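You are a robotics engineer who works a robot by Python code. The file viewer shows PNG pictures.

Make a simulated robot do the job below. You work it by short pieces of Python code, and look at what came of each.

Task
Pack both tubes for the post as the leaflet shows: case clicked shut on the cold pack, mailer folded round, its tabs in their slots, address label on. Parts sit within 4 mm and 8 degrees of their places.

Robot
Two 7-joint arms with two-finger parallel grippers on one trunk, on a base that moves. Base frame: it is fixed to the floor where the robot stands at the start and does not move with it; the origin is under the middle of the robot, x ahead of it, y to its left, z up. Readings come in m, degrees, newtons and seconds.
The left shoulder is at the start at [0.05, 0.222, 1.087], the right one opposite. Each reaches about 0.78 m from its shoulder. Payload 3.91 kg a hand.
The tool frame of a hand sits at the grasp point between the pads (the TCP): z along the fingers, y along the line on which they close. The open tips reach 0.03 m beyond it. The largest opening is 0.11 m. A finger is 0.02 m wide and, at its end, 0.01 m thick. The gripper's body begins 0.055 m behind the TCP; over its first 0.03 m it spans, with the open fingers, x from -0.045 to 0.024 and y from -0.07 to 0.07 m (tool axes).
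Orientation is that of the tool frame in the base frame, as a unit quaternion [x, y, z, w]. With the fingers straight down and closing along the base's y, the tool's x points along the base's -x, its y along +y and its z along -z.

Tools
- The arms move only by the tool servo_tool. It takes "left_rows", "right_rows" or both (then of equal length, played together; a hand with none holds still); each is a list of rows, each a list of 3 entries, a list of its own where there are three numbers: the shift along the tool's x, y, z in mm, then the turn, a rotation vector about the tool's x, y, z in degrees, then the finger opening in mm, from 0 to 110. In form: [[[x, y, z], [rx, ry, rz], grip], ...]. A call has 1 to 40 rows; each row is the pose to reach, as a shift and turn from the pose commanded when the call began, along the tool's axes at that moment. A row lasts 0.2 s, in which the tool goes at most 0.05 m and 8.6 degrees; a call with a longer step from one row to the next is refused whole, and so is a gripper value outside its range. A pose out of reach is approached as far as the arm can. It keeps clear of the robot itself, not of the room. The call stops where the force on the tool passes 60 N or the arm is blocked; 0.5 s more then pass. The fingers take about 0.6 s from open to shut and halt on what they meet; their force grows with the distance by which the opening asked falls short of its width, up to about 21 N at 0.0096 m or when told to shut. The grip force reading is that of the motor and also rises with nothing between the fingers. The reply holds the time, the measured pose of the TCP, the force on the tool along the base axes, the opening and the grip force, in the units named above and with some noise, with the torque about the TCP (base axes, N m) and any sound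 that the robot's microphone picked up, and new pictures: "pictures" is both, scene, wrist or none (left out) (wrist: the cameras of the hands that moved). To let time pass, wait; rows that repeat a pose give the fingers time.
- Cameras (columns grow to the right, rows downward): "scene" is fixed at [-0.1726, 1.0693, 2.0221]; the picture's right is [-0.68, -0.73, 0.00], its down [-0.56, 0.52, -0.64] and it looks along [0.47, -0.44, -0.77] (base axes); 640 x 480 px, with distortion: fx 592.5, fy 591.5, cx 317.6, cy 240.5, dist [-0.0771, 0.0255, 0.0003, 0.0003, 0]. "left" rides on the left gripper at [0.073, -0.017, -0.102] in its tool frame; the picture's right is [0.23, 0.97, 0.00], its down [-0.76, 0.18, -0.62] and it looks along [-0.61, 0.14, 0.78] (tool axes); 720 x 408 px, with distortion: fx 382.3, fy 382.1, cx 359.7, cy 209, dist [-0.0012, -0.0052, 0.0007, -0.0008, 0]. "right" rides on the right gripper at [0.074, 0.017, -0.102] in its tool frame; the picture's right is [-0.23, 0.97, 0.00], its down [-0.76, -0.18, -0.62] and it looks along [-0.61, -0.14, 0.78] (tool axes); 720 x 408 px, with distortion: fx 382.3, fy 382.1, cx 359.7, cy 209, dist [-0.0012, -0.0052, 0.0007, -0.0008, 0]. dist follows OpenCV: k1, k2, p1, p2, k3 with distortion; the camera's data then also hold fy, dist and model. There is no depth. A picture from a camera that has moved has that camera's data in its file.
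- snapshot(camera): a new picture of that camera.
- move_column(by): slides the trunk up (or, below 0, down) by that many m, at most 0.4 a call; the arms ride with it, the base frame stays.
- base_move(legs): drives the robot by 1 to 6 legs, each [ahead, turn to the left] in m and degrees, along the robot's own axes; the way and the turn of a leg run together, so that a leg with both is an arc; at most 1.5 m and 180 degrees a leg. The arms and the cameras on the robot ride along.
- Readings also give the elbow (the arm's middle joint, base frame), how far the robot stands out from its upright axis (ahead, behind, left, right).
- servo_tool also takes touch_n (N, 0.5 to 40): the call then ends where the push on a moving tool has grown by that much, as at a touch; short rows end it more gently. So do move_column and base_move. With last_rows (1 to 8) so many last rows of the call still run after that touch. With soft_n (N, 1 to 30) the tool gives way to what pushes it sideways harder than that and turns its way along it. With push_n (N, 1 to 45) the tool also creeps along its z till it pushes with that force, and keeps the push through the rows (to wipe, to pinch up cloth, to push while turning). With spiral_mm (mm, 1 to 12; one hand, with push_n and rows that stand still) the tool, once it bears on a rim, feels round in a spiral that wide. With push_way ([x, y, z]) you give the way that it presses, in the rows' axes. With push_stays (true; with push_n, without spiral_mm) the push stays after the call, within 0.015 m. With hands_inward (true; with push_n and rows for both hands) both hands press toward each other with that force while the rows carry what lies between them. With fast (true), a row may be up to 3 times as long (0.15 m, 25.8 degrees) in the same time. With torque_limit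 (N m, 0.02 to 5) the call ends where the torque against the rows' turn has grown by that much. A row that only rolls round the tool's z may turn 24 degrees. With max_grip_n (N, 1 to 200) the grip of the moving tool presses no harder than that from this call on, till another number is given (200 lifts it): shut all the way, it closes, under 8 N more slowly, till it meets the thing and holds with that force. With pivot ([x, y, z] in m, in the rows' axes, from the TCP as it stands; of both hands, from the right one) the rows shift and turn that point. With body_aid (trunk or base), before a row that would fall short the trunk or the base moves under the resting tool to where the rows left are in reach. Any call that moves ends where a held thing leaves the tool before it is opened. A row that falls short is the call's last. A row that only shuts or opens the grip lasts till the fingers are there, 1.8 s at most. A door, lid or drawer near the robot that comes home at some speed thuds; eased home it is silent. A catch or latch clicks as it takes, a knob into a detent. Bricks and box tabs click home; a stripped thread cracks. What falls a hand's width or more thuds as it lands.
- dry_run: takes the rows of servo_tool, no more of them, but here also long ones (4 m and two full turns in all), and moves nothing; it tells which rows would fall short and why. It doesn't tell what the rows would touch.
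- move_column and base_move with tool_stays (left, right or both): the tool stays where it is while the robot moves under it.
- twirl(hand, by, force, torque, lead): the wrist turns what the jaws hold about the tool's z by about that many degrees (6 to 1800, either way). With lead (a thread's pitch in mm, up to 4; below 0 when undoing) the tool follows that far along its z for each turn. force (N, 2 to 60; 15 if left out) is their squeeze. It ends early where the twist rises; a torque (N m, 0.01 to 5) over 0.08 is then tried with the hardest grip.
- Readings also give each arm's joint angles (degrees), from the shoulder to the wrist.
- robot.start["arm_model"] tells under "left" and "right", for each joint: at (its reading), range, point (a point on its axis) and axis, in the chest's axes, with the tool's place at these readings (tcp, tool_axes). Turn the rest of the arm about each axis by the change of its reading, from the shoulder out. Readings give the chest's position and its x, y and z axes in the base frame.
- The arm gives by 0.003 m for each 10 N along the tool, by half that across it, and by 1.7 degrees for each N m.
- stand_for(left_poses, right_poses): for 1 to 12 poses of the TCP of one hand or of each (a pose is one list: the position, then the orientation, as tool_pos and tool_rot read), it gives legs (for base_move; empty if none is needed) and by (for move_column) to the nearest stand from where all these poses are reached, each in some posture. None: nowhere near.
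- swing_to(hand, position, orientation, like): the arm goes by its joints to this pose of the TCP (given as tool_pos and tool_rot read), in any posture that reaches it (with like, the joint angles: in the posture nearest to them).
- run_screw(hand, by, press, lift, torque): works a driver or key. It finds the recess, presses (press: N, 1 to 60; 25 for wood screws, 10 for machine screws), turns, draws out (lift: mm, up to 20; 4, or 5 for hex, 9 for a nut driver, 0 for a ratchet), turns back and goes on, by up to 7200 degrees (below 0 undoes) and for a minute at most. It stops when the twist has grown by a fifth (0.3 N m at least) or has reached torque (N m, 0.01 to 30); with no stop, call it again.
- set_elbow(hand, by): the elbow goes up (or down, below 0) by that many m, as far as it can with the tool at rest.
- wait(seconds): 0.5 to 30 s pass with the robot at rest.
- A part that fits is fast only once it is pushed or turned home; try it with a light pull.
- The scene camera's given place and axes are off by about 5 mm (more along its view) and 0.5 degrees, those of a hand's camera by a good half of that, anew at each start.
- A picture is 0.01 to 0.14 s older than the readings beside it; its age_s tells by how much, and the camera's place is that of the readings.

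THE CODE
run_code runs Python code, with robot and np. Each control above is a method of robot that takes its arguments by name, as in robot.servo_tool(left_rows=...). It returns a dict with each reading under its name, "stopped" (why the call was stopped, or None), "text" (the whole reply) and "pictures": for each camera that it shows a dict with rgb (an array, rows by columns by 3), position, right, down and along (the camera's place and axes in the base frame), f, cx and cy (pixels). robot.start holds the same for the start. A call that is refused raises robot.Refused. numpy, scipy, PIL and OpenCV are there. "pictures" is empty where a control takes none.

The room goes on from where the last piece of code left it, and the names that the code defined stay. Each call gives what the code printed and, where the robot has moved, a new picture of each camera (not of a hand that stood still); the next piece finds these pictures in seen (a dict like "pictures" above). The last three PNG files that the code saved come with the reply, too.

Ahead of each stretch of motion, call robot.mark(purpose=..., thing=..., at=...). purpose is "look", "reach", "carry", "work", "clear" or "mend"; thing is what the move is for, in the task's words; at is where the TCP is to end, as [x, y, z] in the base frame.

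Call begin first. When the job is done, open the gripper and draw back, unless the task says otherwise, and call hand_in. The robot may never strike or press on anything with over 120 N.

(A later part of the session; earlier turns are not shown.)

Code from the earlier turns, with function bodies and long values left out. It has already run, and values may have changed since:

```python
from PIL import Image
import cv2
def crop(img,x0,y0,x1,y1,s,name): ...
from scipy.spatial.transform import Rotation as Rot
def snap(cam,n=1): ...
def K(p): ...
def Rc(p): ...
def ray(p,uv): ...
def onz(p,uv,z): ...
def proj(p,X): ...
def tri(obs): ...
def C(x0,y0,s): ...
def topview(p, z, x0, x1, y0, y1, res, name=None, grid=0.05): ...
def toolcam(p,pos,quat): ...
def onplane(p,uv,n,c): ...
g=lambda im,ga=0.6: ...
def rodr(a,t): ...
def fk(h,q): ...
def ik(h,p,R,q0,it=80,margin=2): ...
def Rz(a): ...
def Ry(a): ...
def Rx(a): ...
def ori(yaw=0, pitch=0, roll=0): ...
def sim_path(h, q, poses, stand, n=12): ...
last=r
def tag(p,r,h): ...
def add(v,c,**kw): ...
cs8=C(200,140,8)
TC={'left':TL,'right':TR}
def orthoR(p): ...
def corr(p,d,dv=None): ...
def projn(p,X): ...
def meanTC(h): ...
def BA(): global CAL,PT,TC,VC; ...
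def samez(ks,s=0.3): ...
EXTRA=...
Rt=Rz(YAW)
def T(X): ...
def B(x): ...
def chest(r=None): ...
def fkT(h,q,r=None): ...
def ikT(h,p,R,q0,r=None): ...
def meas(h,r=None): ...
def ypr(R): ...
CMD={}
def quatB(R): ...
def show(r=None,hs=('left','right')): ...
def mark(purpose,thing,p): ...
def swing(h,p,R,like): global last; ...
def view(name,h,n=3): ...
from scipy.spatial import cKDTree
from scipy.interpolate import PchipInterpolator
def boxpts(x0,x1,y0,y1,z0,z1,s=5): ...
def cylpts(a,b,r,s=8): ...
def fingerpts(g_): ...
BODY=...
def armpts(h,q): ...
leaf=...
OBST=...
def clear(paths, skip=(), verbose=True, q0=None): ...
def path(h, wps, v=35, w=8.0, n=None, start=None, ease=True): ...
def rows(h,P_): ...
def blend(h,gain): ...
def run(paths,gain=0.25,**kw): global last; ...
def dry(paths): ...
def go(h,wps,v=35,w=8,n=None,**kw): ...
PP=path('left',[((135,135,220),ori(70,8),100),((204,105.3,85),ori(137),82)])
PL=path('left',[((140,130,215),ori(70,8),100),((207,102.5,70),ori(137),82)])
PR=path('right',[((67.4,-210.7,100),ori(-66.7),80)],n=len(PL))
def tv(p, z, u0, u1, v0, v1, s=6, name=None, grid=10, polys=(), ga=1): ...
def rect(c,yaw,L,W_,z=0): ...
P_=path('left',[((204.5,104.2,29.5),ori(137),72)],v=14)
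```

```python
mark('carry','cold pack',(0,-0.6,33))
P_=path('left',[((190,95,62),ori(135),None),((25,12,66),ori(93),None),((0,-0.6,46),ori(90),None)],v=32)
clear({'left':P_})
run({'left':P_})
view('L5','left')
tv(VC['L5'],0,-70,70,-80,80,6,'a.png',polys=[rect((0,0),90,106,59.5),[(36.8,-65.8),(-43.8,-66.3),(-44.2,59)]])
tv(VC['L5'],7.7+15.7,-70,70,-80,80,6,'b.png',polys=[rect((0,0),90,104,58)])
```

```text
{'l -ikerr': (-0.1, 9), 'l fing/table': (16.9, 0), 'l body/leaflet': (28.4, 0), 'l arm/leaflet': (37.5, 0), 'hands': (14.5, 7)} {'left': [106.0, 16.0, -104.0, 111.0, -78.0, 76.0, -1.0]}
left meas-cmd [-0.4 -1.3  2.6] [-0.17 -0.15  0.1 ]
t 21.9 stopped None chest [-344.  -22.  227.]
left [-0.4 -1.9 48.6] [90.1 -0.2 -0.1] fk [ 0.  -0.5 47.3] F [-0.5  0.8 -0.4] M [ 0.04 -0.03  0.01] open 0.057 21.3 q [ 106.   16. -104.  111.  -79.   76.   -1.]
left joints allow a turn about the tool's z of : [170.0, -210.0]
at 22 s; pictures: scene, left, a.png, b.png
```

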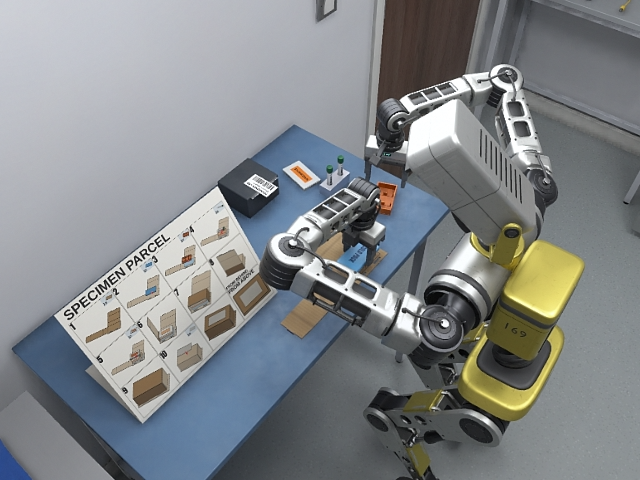

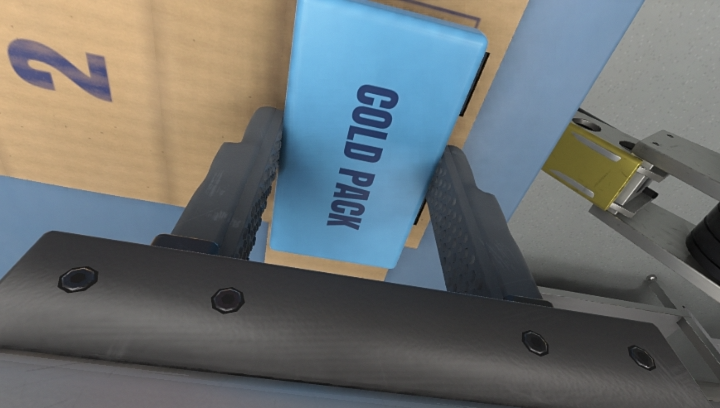

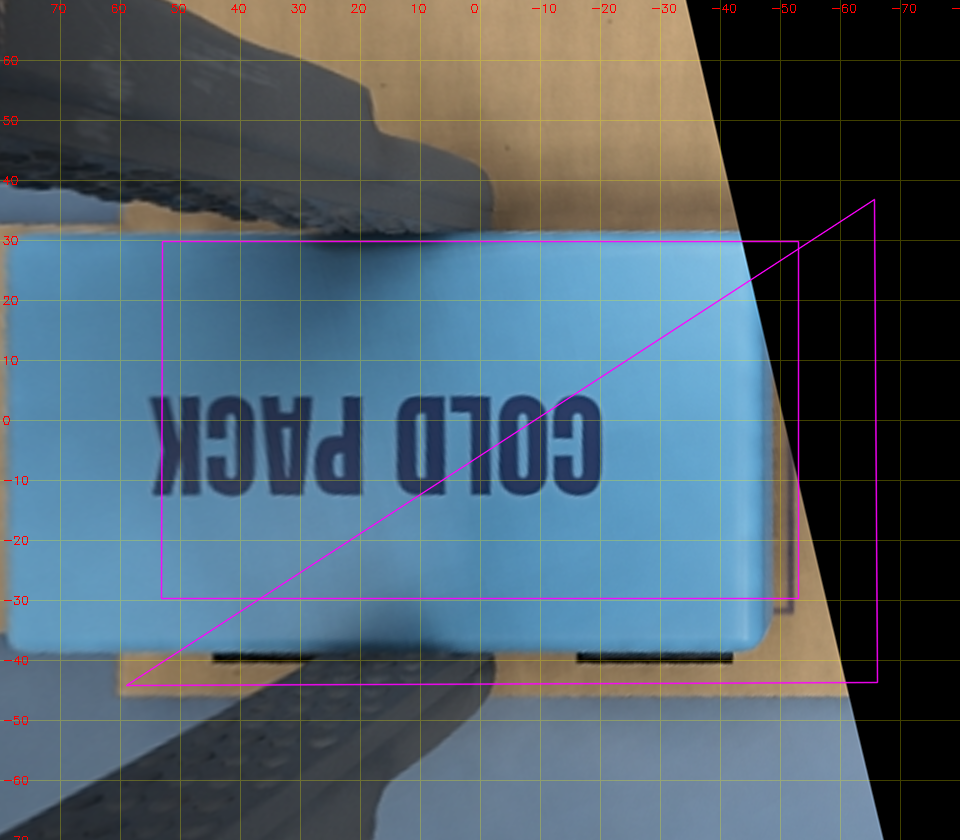

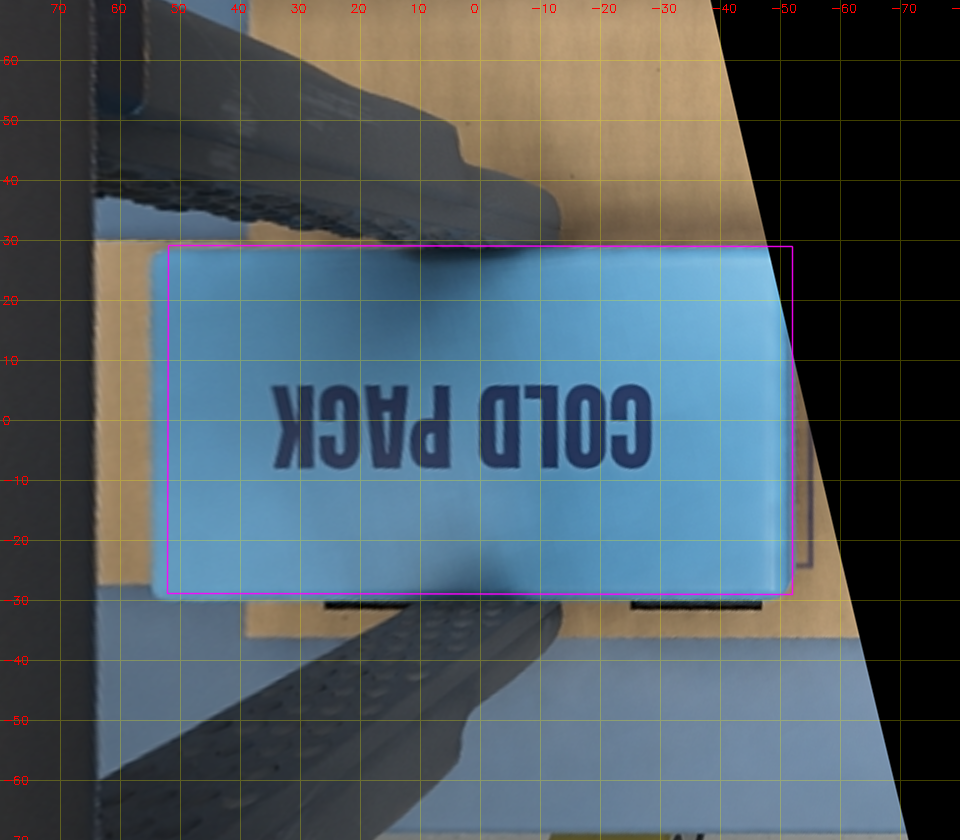

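```python
p,R,g_=CMD['left'];print(p)
P_=path('left',[((p[0]-0.6,p[1]-0.9,32.3),None,None)],v=6)
run({'left':P_+[P_[-1]]})
def camAt(h,rgb,p=None,R=None):
    if p is None:p,R,_=CMD[h]
    t=corr(TC[h],CAL[h]);q=dict(t);RR=Rt@R;q['position']=B(p)+RR@t['position']
    for k in('right','down','along'):q[k]=RR@t[k]
    q['rgb']=rgb;return q
view('L6','left')
tv(VC['L6'],0,-70,70,-80,80,6,'a.png',polys=[rect((0,0),90,106,59.5),[(36.8,-65.8),(-43.8,-66.3),(-44.2,59)]])
tv(VC['L6'],10,-70,70,-80,80,6,'b.png',polys=[rect((0,0),90,104,58)])
```

```text
[-0.093 -0.916 46.65 ]
left meas-cmd [-0.7  0.9  0.9] [-0.04 -0.04  0.  ]
t 23.1 stopped None chest [-344.  -22.  227.]
left [-1.3 -0.9 33.2] [90.  -0.1 -0.1] fk [-0.6 -1.2 33. ] F [-0.7  1.3  5.6] M [-0.04  0.05  0.04] open 0.057 21.0 q [ 104.   16. -105.  111.  -81.   75.   -0.]
left joints allow a turn about the tool's z of : [170.0, -200.0]
at 23 s; pictures: scene, left, a.png, b.png
```

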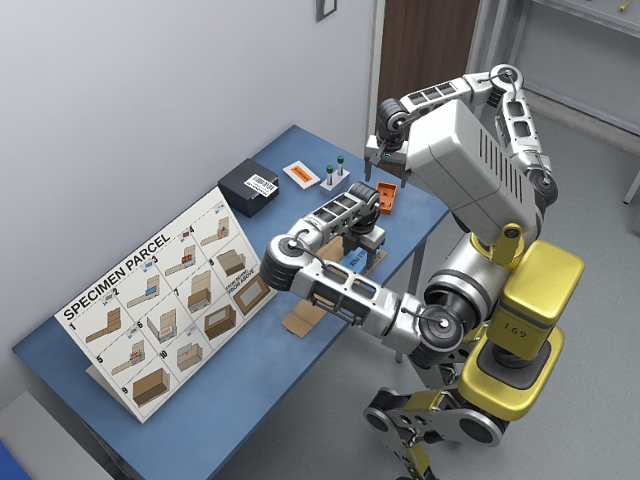

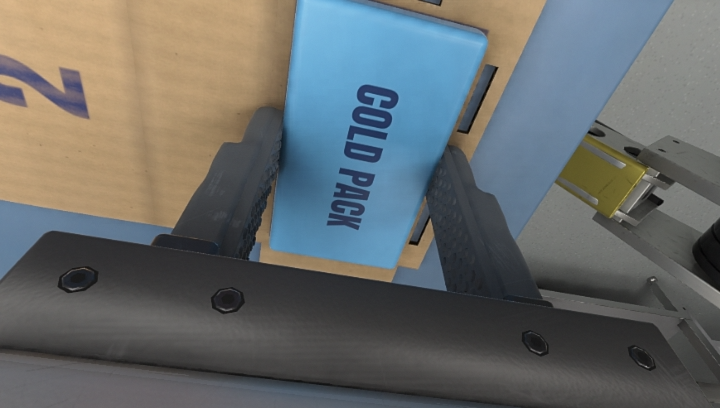

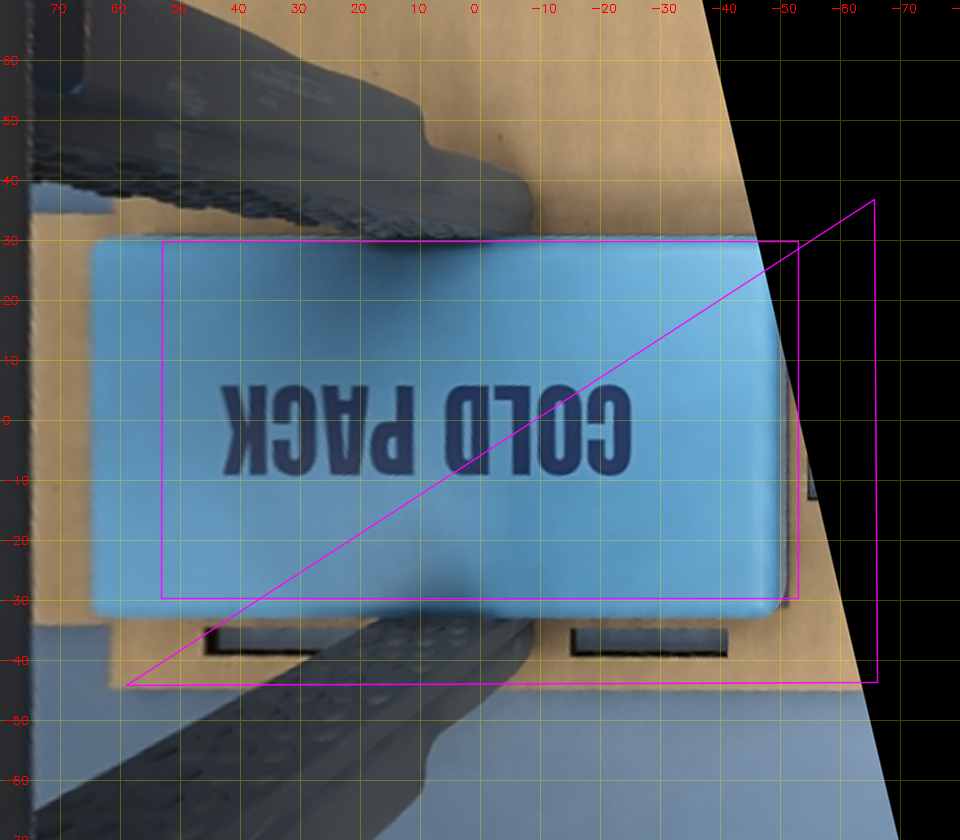

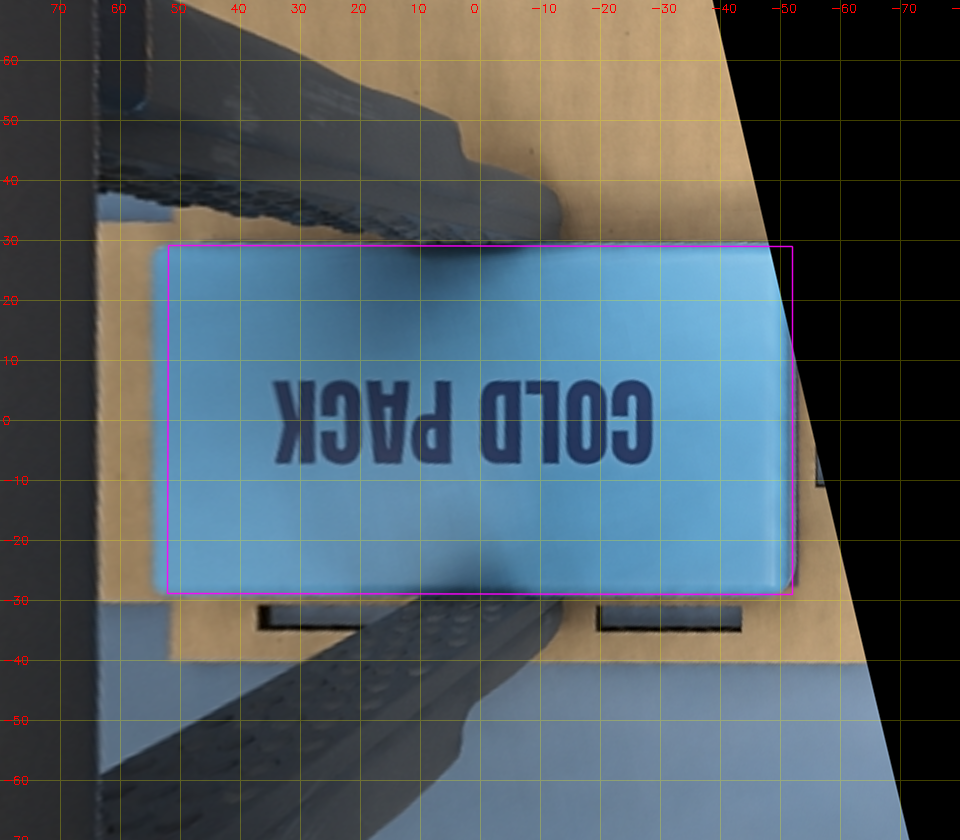

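```python
mark('clear','cold pack',(0,215,115))
p,R,_=CMD['left']
s0=(p+[0,0,0.7],R,72)
P_=[s0,s0,s0]+path('left',[((0,5,68),ori(90,-3),76),((0,215,115),ori(90,-68),84)],start=s0)
clear({'left':P_});dry({'left':P_})
run({'left':P_})
view('L7','left')
mark('reach','case',(67.4,-210.9,37))
go('right',[((67.4,-210.9,37),ori(-66.7),70)],v=20)
p,R,_=CMD['right'];run({'right':[(p,R,40)]})
view('R4','right')
tv(VC['L7'],10,-70,70,-80,80,6,'a.png',polys=[rect((0,0),90,104,58)])
tv(VC['R4'],18.5,0,140,-280,-140,7,'b.png',polys=[rect((67.4,-210.9),-66.7,96,54)])
```

```text
{'l -ikerr': (-0.2, 11), 'l fing/table': (5.7, 2), 'hands': (19.2, 3)} {'left': [81.0, 84.0, -88.0, 112.0, -25.0, 64.0, -86.0]}
every row is in reach
left meas-cmd [-0.7  0.3 -2. ] [ 0.18 -0.17 -0.22]
t 27.0 stopped None chest [-344.  -22.  227.]
left [ -0.7 215.3 113. ] [ 89.4 -67.8  -0.5] fk [ -1.  214.6 112.1] F [ 0.7 -0.6  0.3] M [ 0.01  0.03 -0.02] open 0.0842 0.0 q [ 78.  84. -85. 112. -26.  64. -86.]
left joints allow a turn about the tool's z of : [80.0, -260.0]
right meas-cmd [ 0.4 -1.2 -1.8] [0.07 0.09 0.14]
t 28.4 stopped None chest [-344.  -22.  227.]
right [  67.8 -212.1   35.2] [-66.6  -0.1  -0.1] fk [  67.3 -211.7   34.9] F [-0.   0.5  0.3] M [-0.01  0.    0.  ] open 0.07 0.1 q [ 107.   51. -111.  114.  -83.   79.  -51.]
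right joints allow a turn about the tool's z of : [220.0, -120.0]
right meas-cmd [ 0.2 -0.9 -1.4] [0.05 0.07 0.11]
t 29.0 stopped None chest [-344.  -22.  227.]
right [  67.7 -212.1   35.2] [-66.6  -0.1  -0.1] fk [  67.3 -211.7   34.9] F [ 0.8 -0.2  0. ] M [0.01 0.03 0.02] open 0.053 20.8 q [ 107.   51. -111.  114.  -83.   79.  -51.]
left_mean force : [-0.25, -0.16, -0.09]
right_mean force : [-0.3, -0.15, 0.19]
right joints allow a turn about the tool's z of : [220.0, -120.0]
at 29 s; pictures: scene, right, left, a.png, b.png
```

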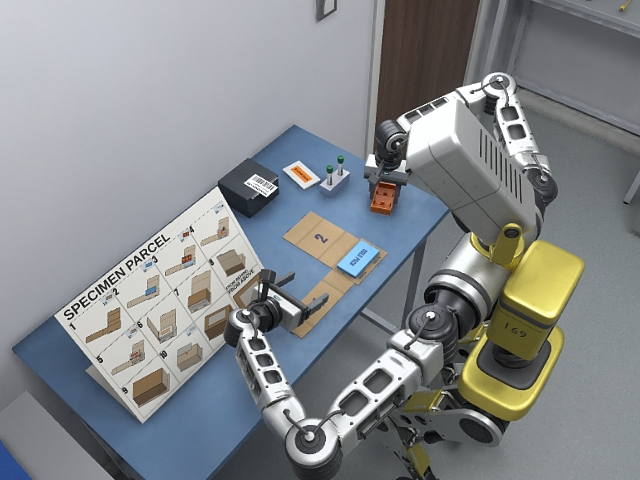

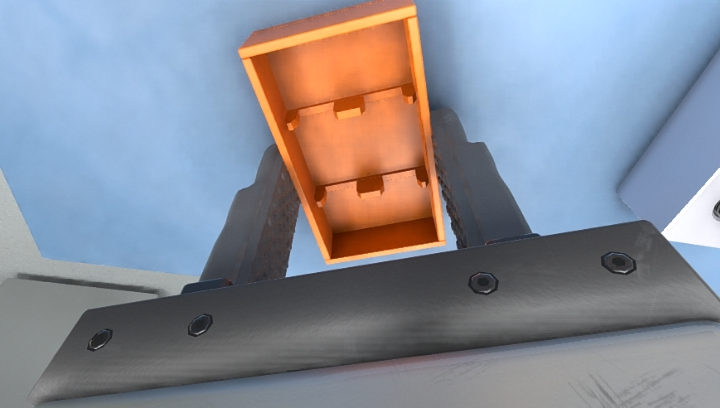

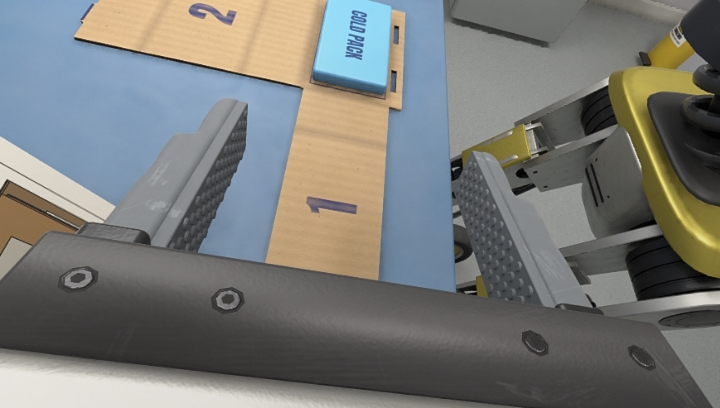

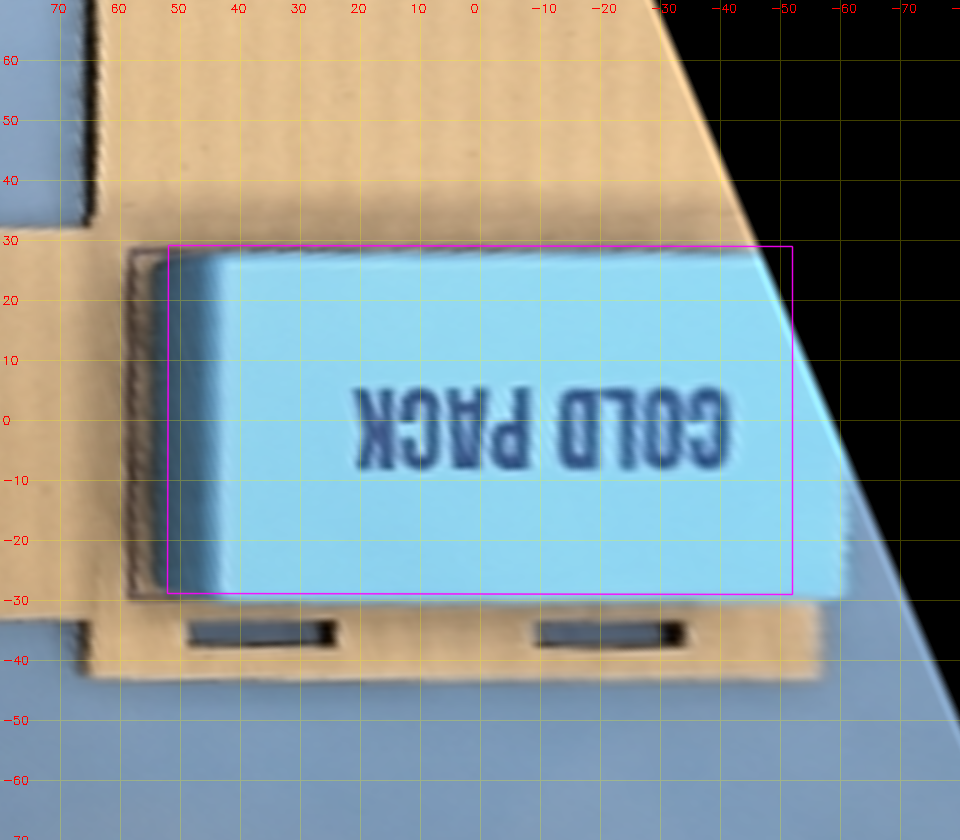

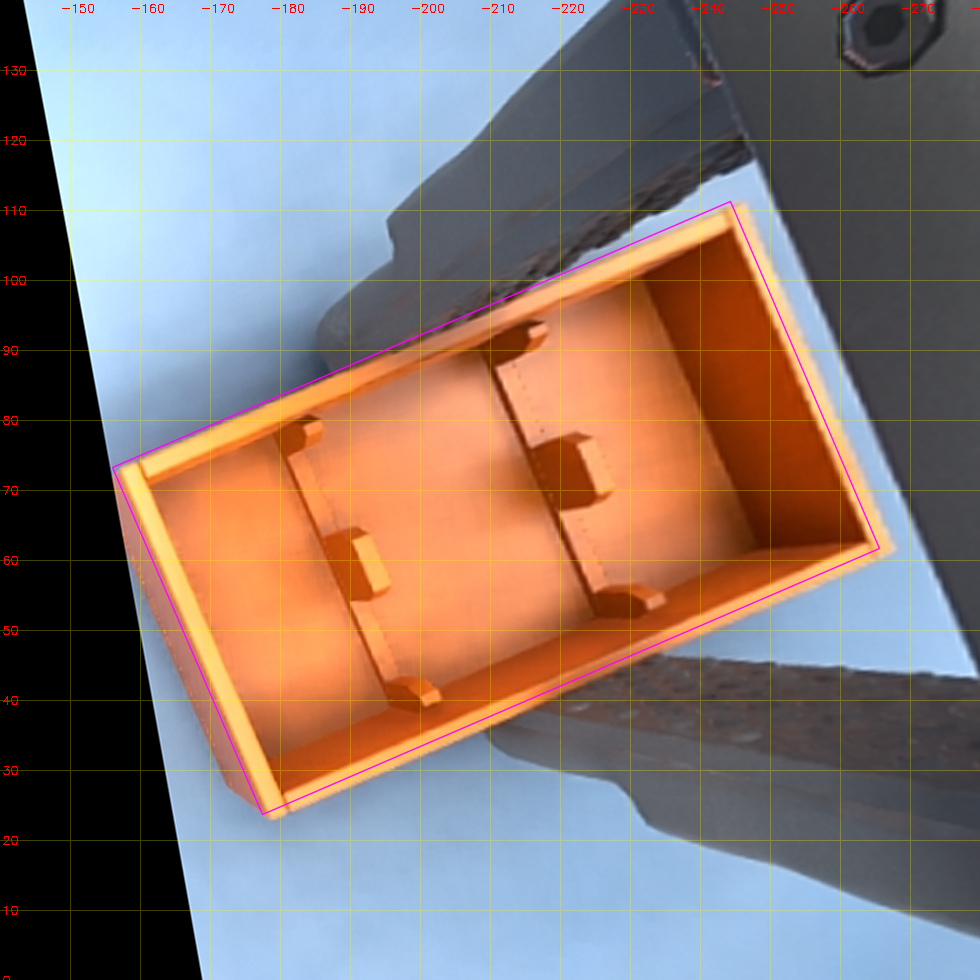

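```python
def fromtv(v,z,u1,v1,s):
    p=VC[v];return lambda X,Y:tuple(projn(p,B([u1-Y/s,v1-X/s,z]))[0])
add('L6',fromtv('L6',0,70,80,6),baseNL=(110,688),inner=(111,213),s3NL=(205,656),s2NL=(570,657),s2NR=(728,657),rectNR=(787,605))
add('L5',fromtv('L5',0,70,80,6),baseNL=(120,695),inner=(120,224),s3NL=(212,662),s2NL=(576,663),s2NR=(733,663),rectNR=(791,611))
add('L7',fromtv('L7',10,70,80,6),baseNL=(90,678),inner=(97,228),rectFL=(131,251),rectNL=(131,598),baseNR=(820,680),s3NL=(188,647),s2NL=(535,648),s2NR=(688,648))
add('L3',fromtv('L3',7.7,280,180,6),f2L=(734,489));add('L4',fromtv('L4',7.7,280,180,6),f2L=(729,477))
add('R3',fromtv('R3',18.5,140,-140,7),cA=(265,817),cC=(734,200),cD=(885,547),post=(595,463),sill=(533,392))
add('R4',fromtv('R4',18.5,140,-140,7),cA=(272,821),cB=(118,469),cC=(742,202),cD=(894,551),post=(596,467),sill=(523,404))
EXTRA[0]=lambda D:(np.array([T(D[k])[2] for k in ['rectNR','rectNL','rectFL','rectFR','baseNR','baseNL','baseFR','inner','f2R0','s3NL','s2NL','s2NR']])-3.3)/1.0
EXTRA.append(samez(['rectNR','rectNL','rectFL','rectFR','baseNR','baseNL','baseFR','inner','f2R0','s3NL','s2NL','s2NR']))
BA()
for k in PT: print(k,T(PT[k]).round(1))
crop(VC['R3']['rgb'],540,0,720,230,5,'a.png')
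```

```text
S0 rms 0.26 [('cD', [-0.3, 1.0])] [-0.01 -0.04 -0.    0.02 -0.02 -0.  ]
L0 rms 0.18 [] [ 0.03  0.34 -0.2   0.08  0.03  0.04]
R0 rms 0.16 [] [-0.02 -0.02  0.18  0.01 -0.04  0.02]
L1 rms 0.18 [] [ 0.04 -0.3   0.16 -0.09 -0.03 -0.08]
R1 rms 0.15 [] [-0.02  0.07  0.14 -0.01  0.05 -0.03]
L3 rms 0.03 [] [ 0.23  0.4  -0.14  0.05 -0.03 -0.02]
R3 rms 0.14 [] [-0.23 -0.34 -0.18 -0.04  0.05 -0.03]
L4 rms 0.02 [] [-0.5  -0.02  0.26 -0.01  0.06 -0.01]
L5 rms 0.12 [] [ 0.67 -0.06  0.21  0.02 -0.05 -0.04]
L6 rms 0.1 [] [-0.3  -0.47 -0.47 -0.06  0.03  0.08]
L7 rms 0.14 [] [ 0.21  0.21 -0.07  0.03 -0.02  0.02]
R4 rms 0.11 [] [-0.05  0.22 -0.    0.01 -0.02  0.02]
left [[-0.1, -0.4], [0.1, 0.9], [0.5, -0.3], [0.1, 0.0]]
right [[-0.1, 0.2], [0.4, -0.1], [0.0, 0.1], [-0.0, -0.2]]
{'scene': array([ 2.29, -0.9 ,  3.34,  0.07,  0.38, -0.39]), 'left': array([ 0.96, -0.46,  1.94,  0.09,  0.14, -0.07]), 'right': array([-0.89,  1.3 , -4.43,  0.08,  0.07,  0.  ])} [-0.46  1.16 -0.02]
baseFR [ 36.1 -65.8   3.3]
rectFR [ 29.1 -52.6   3.4]
baseNR [-44.4 -66.2   3.3]
baseNL [-44.6  58.6   3. ]
inner [33.4 58.2  3.3]
f1N [-32.1 255.9   2.6]
f1F [ 31.  256.4   3.6]
f2L [196.2  57.6   2.4]
f2R [195.5 -58.2   4.1]
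rectNR [-30.6 -52.8   3.4]
rectNL [-30.6  52.5   3.4]
rectFL [29.2 52.2  3.4]
cA [  23.  -177.1   21.9]
cB [  72.4 -155.5   21.8]
cC [ 110.2 -243.3   21.9]
cD [  61.  -265.    21.8]
cAb [  22.9 -177.     1.7]
pA [146.6 119.4  10.8]
pD [221.3  49.6  10.8]
pC [260.   90.1  10.8]
lidNL [ 257.8 -104.4   10.5]
lidNR [ 244.1 -162.1   10.5]
lidFR [ 343.5 -186.1   10.5]
lidFL [ 356.1 -128.    10.5]
cap1 [ 200.8 -145.7   95. ]
rackNL [ 185.9 -126.8   31.1]
rackFL [ 220.4 -126.8   32.5]
f2R0 [ 36.7 -58.4   3.2]
pB [184.6 159.9  10.8]
pAb [145.1 118.5   4.8]
cBb [  71.9 -156.1    0.5]
s3NL [-39.   42.7   3.4]
s2NL [-39.2 -17.2   3.3]
s2NR [-39.1 -43.1   3.4]
post [  73.5 -225.8   17.6]
sill [  85.  -221.     8.2]
at 29 s; pictures: a.png
```

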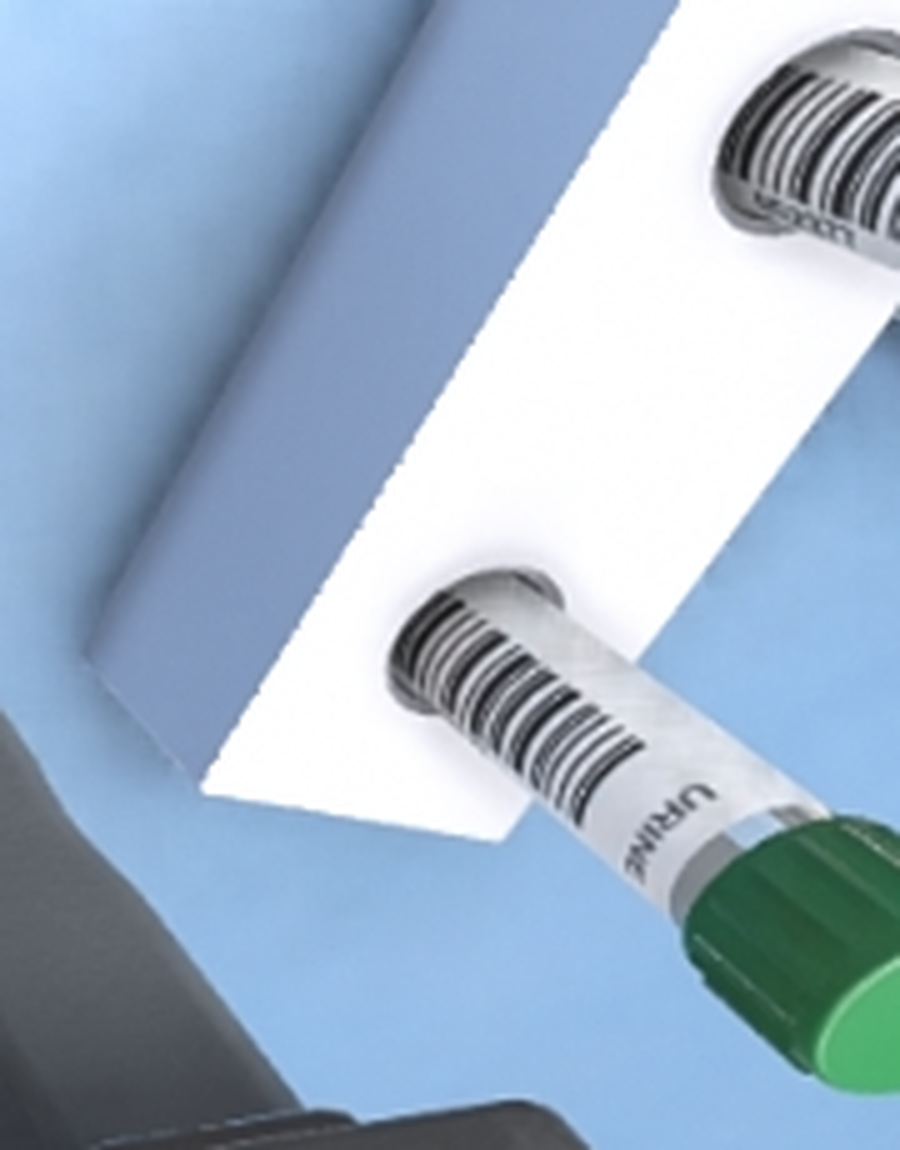

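```python
blend('right',0.7)
mark('carry','case',(-0.7,-1.9,50))
P_=path('right',[((62,-195,70),ori(-68),None),((3,-20,78),ori(-88),None),((-0.7,-1.9,60),ori(-90),None)],v=32)
clear({'right':P_})
run({'right':P_})
view('R5','right');view('L8','left')
dz=CMD['right'][0][2]-35.1
a1=tv(VC['R5'],3.3,-55,55,-75,75,6,polys=[rect((-.7,-.2),90,105.2,59.8),rect((-36.7,29.8),90,26,4.8)])
a2=tv(VC['R5'],21.9+dz,-55,55,-75,75,6,polys=[rect((-.7,-.2),90,96,54)])
Image.fromarray(np.vstack([a1,a2])).save('a.png')
```

```text
{'r -ikerr': (-0.1, 9), 'r fing/table': (22.1, 0)} {'right': [109.0, 14.0, -104.0, 109.0, -75.0, 75.0, 3.0]}
right meas-cmd [0.6 0.2 0.2] [0.09 0.07 0.1 ]
t 31.5 stopped None chest [-344.  -22.  226.]
right [-0.1 -1.7 60.2] [-89.9  -0.1  -0.1] fk [-1.3 -1.2 60.1] F [-0.1  0.1 -0.4] M [ 0.02 -0.01  0.  ] open 0.053 21.6 q [ 110.   14. -105.  109.  -74.   75.    3.]
right joints allow a turn about the tool's z of : [220.0, -170.0]
at 31 s; pictures: scene, right, a.png
```

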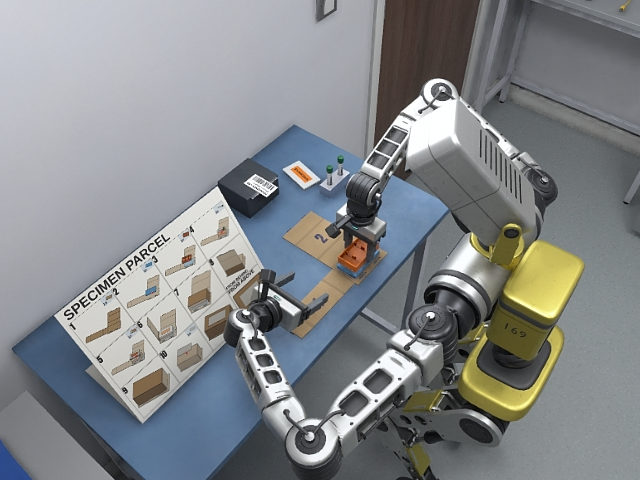

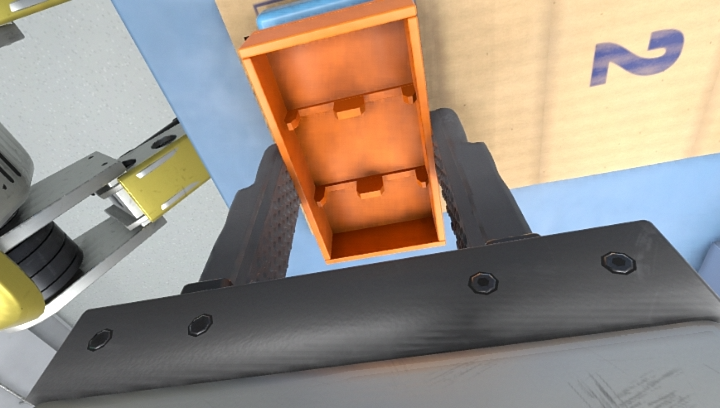

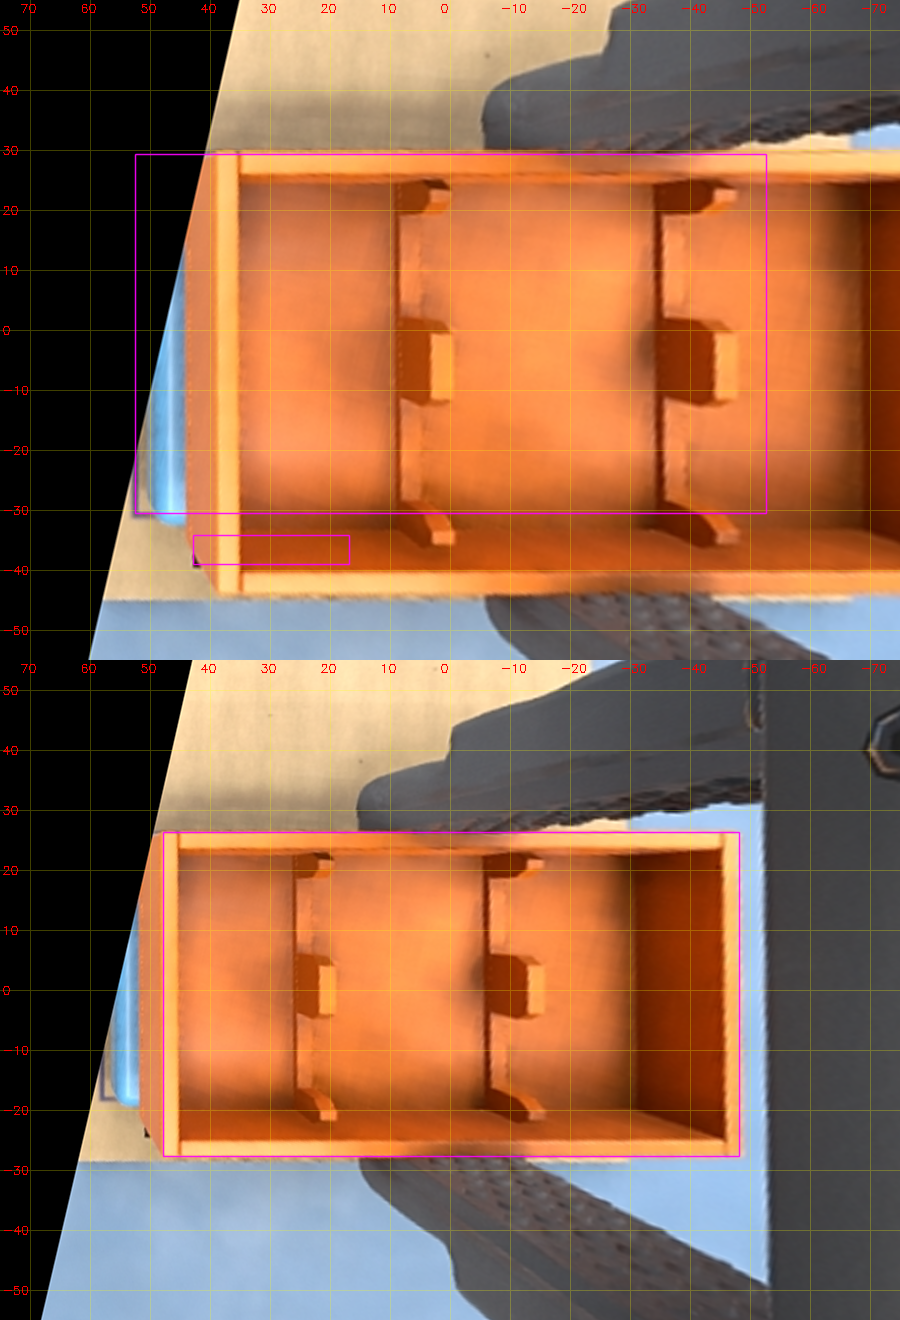

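```python
p,R,g_=CMD['right']
P_=path('right',[((p[0]-0.1,p[1]+0.3,49.3),None,None)],v=5)
run({'right':P_+[P_[-1]]*2})
view('R6','right');view('L8','left')
crop(VC['L8']['rgb'],280,0,440,130,7,'a.png')
# tubes in the rack
c3=C(540,0,5)
add('R3',c3,rackNR=(200,793),rackFR=(502,842),hole2=(477,641))
print(T(tri([(VC['R3'],c3(200,793)),(VC['S0'],cs8(1202,260))])[0]))
a1=tv(VC['R3'],32,170,250,-230,-115,8,polys=[rect((203,-146),0,16,16),rect((203,-196),0,16,16)])
a2=tv(VC['R1'],32,170,250,-230,-115,8,polys=[rect((203,-146),0,16,16),rect((203,-196),0,16,16)])
Image.fromarray(np.vstack([a1,a2])).save('b.png')
a1=tv(VC['R3'],95,175,225,-230,-115,8)
a2=tv(VC['R1'],95,175,225,-230,-115,8)
a3=tv(VC['S0'],95,175,225,-230,-115,8)
Image.fromarray(np.vstack([a1,a2,a3])).save('c.png')
```

```text
right meas-cmd [ 0.3 -0.   1. ] [-0.02 -0.02  0.16]
t 32.8 stopped None chest [-344.  -22.  226.]
right [-0.3 -1.6 50.3] [-89.8  -0.    0. ] fk [-1.2 -0.8 49.6] F [-0.   0.4  2.2] M [ 0.06 -0.03  0.01] open 0.053 21.1 q [ 108.   13. -106.  109.  -76.   74.    3.]
left_mean force : [0.48, 0.12, 0.16]
right_mean force : [-0.38, -0.31, 1.98]
right joints allow a turn about the tool's z of : [220.0, -170.0]
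[ 184.095 -215.513   33.727]
at 33 s; pictures: scene, right, a.png, b.png, c.png
```

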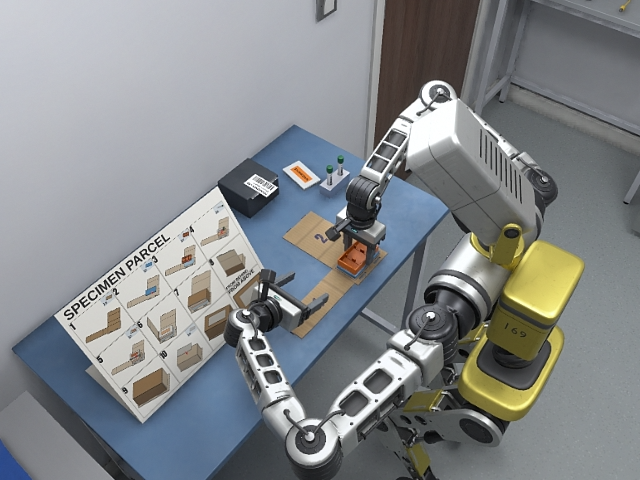

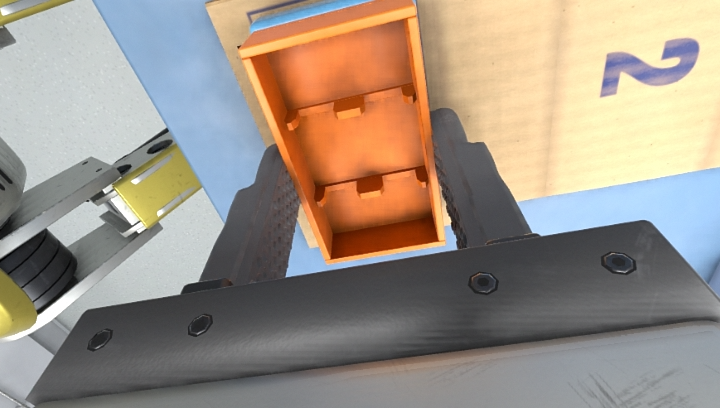

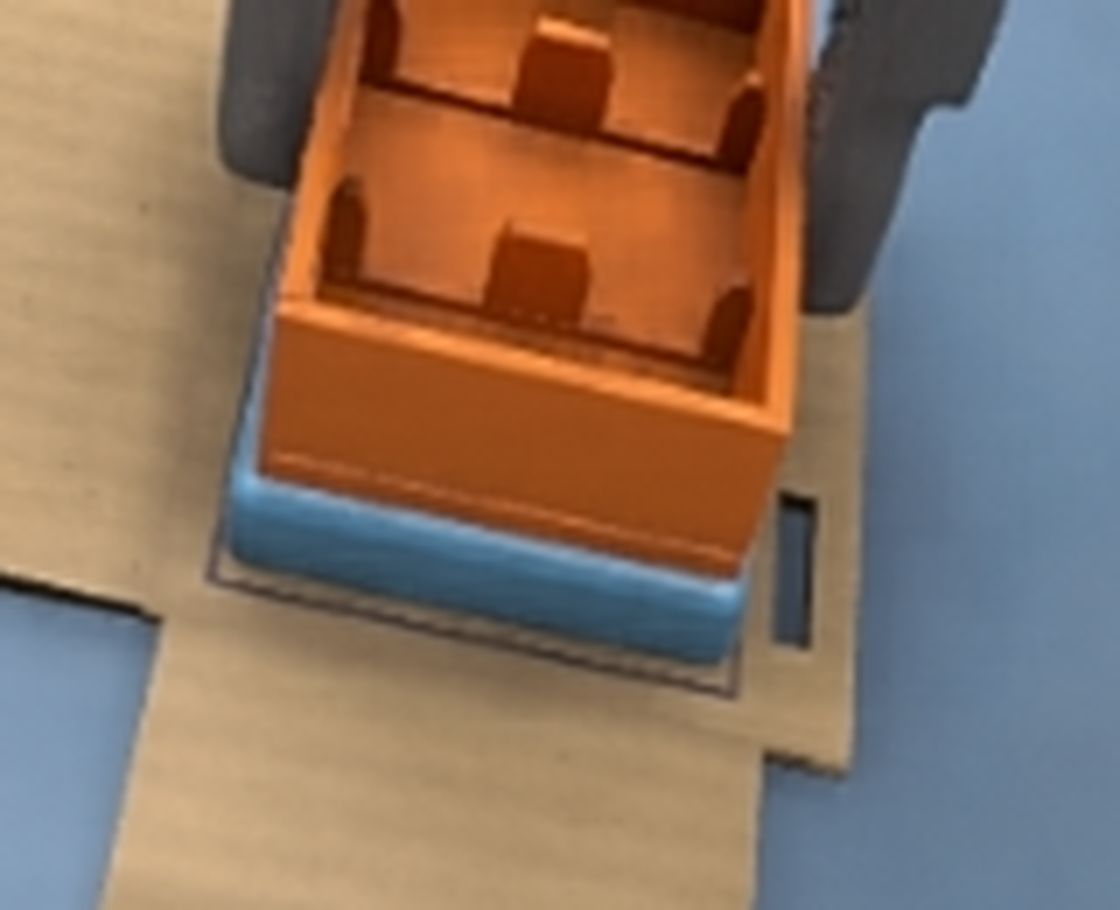

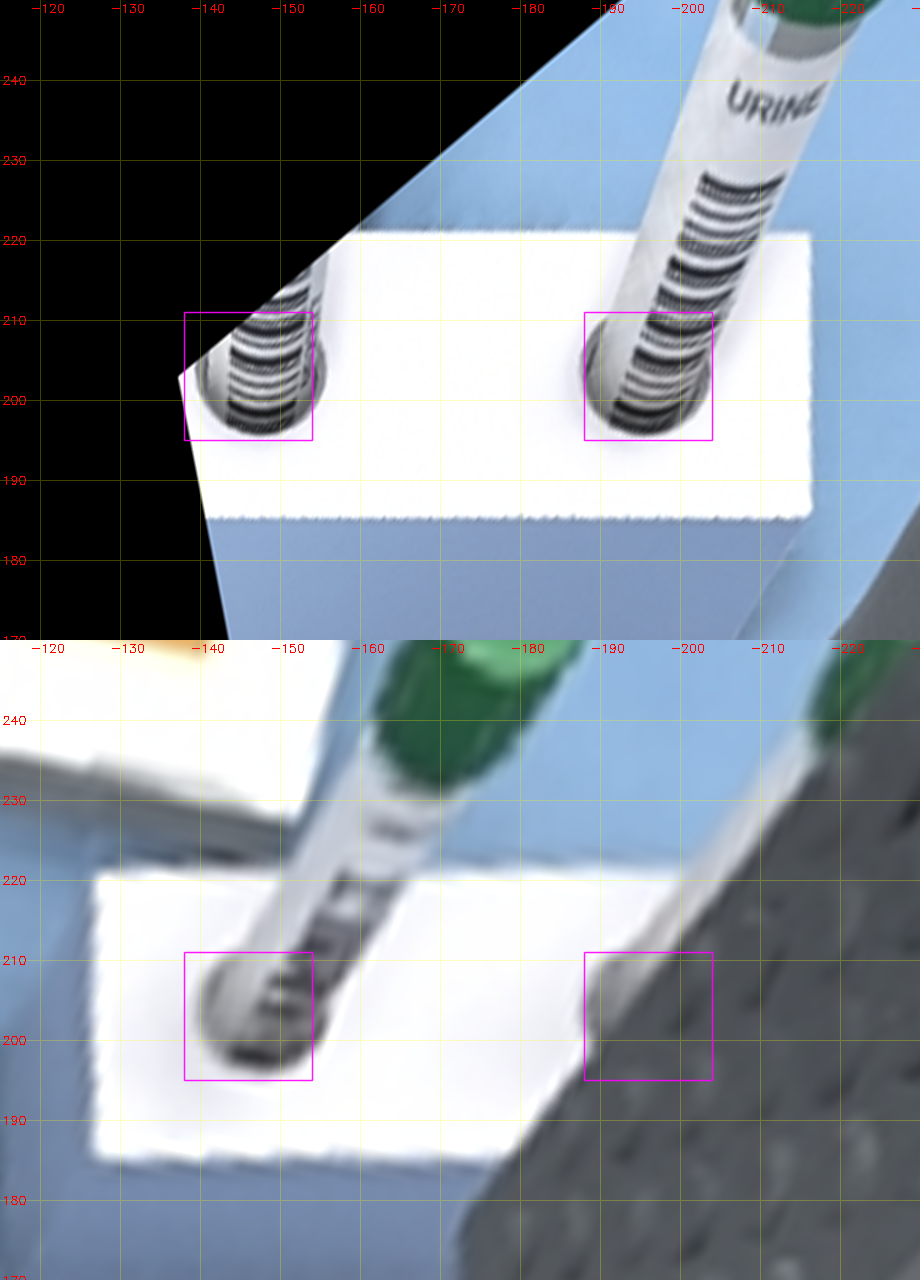

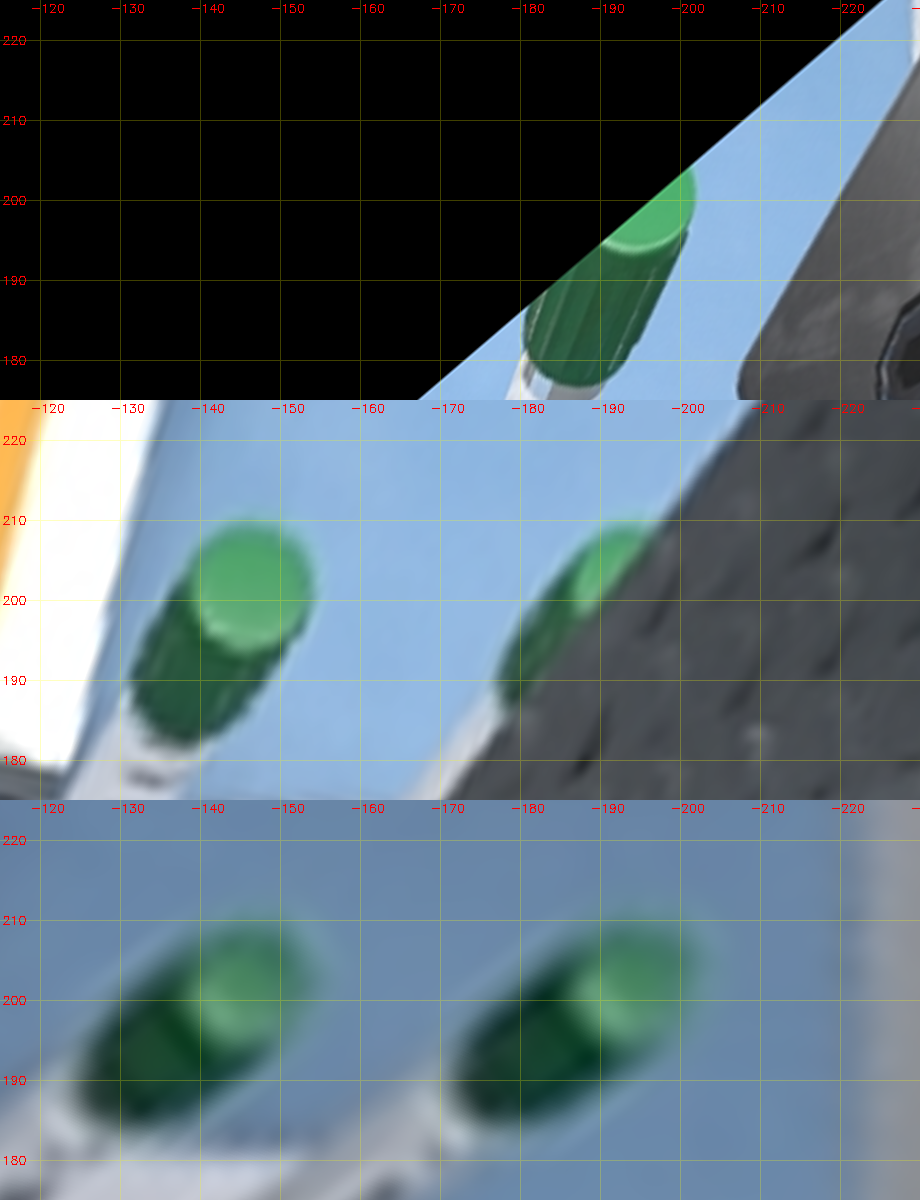

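```python
def tcp(pt,R,off):return np.array(pt,float)-R@np.array(off,float)
for name,Rg,Rp in [('up',ori(-180,-75),ori(90,15)),('up70',ori(-180,-70),ori(90,20)),('down',ori(0,62),ori(-90,-28))]:
    print(name)
    pg=tcp((203,-147.2,58),Rg,(0,0,27));pp=tcp((11,-7,42),Rp,(0,0,27))
    A_=path('right',[((0,-10,95),ori(-90),70),(pg-Rg[:,2]*50,Rg,36),(pg,Rg,36)])
    q=clear({'right':A_},skip=['tube1'])
    B_=path('right',[(pg+[0,0,45],Rg,13),(pp+[0,0,50],Rp,13),(pp,Rp,13)],start=A_[-1])
    clear({'right':B_},skip=['tube1'],q0=q);print(len(A_),len(B_))
    dry({'right':(A_+B_)[::-1][::2][::-1]})
```

```text
up
{'r -ikerr': (-17.8, 12), 'r fing/table': (39.1, 0), 'r fing/rack': (18.6, 18), 'r fing/tube2': (11.8, 18), 'r body/table': (38.3, 18)} {'right': [119.0, 19.0, -145.0, 122.0, -162.0, 79.0, 139.0]}
{'r -ikerr': (-10.9, 0), 'r fing/table': (39.0, 19), 'r fing/rack': (35.4, 0), 'r fing/tube2': (16.1, 0)} {'right': [126.0, 19.0, -123.0, 115.0, -61.0, 46.0, 170.0]}
19 20
right hand would fall short: row 6, 7, 8, 9, 10, 19, 20 (row 6: joint 4 at its end (1 is at the shoulder); short by 0.007 m and 6.0 degrees; another posture of the arm reaches the last pose; with body_aid the robot looks for a place from which the rows are in reach)
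up70
{'r -ikerr': (-11.8, 12), 'r fing/table': (38.8, 0), 'r fing/rack': (18.6, 18), 'r fing/tube2': (11.8, 18), 'r body/table': (46.3, 18)} {'right': [120.0, 22.0, -145.0, 123.0, -162.0, 73.0, 137.0]}
{'r -ikerr': (-0.2, 17), 'r fing/table': (38.3, 19), 'r fing/rack': (35.5, 0), 'r fing/tube2': (16.1, 0)} {'right': [123.0, 24.0, -122.0, 118.0, -64.0, 43.0, 170.0]}
19 20
right hand would fall short: row 7, 19, 20 (row 7: joint 4 at its end (1 is at the shoulder); short by 0.016 m and 11.0 degrees; another posture of the arm reaches the last pose; with body_aid the robot looks for a place from which the rows are in reach)
down
{'r -ikerr': (-0.1, 17), 'r fing/table': (39.3, 0), 'r fing/rack': (18.8, 17), 'r fing/tube2': (11.8, 16), 'r body/table': (28.1, 17)} {'right': [121.0, 27.0, -141.0, 122.0, -155.0, 65.0, -53.0]}
{'r -ikerr': (-0.2, 19), 'r fing/table': (37.2, 19), 'r fing/rack': (35.6, 0), 'r fing/tube2': (16.1, 0), 'r body/table': (44.9, 0)} {'right': [114.0, 33.0, -114.0, 121.0, -74.0, 44.0, -9.0]}
18 20
every row is in reach
at 33 s; pictures: scene
```

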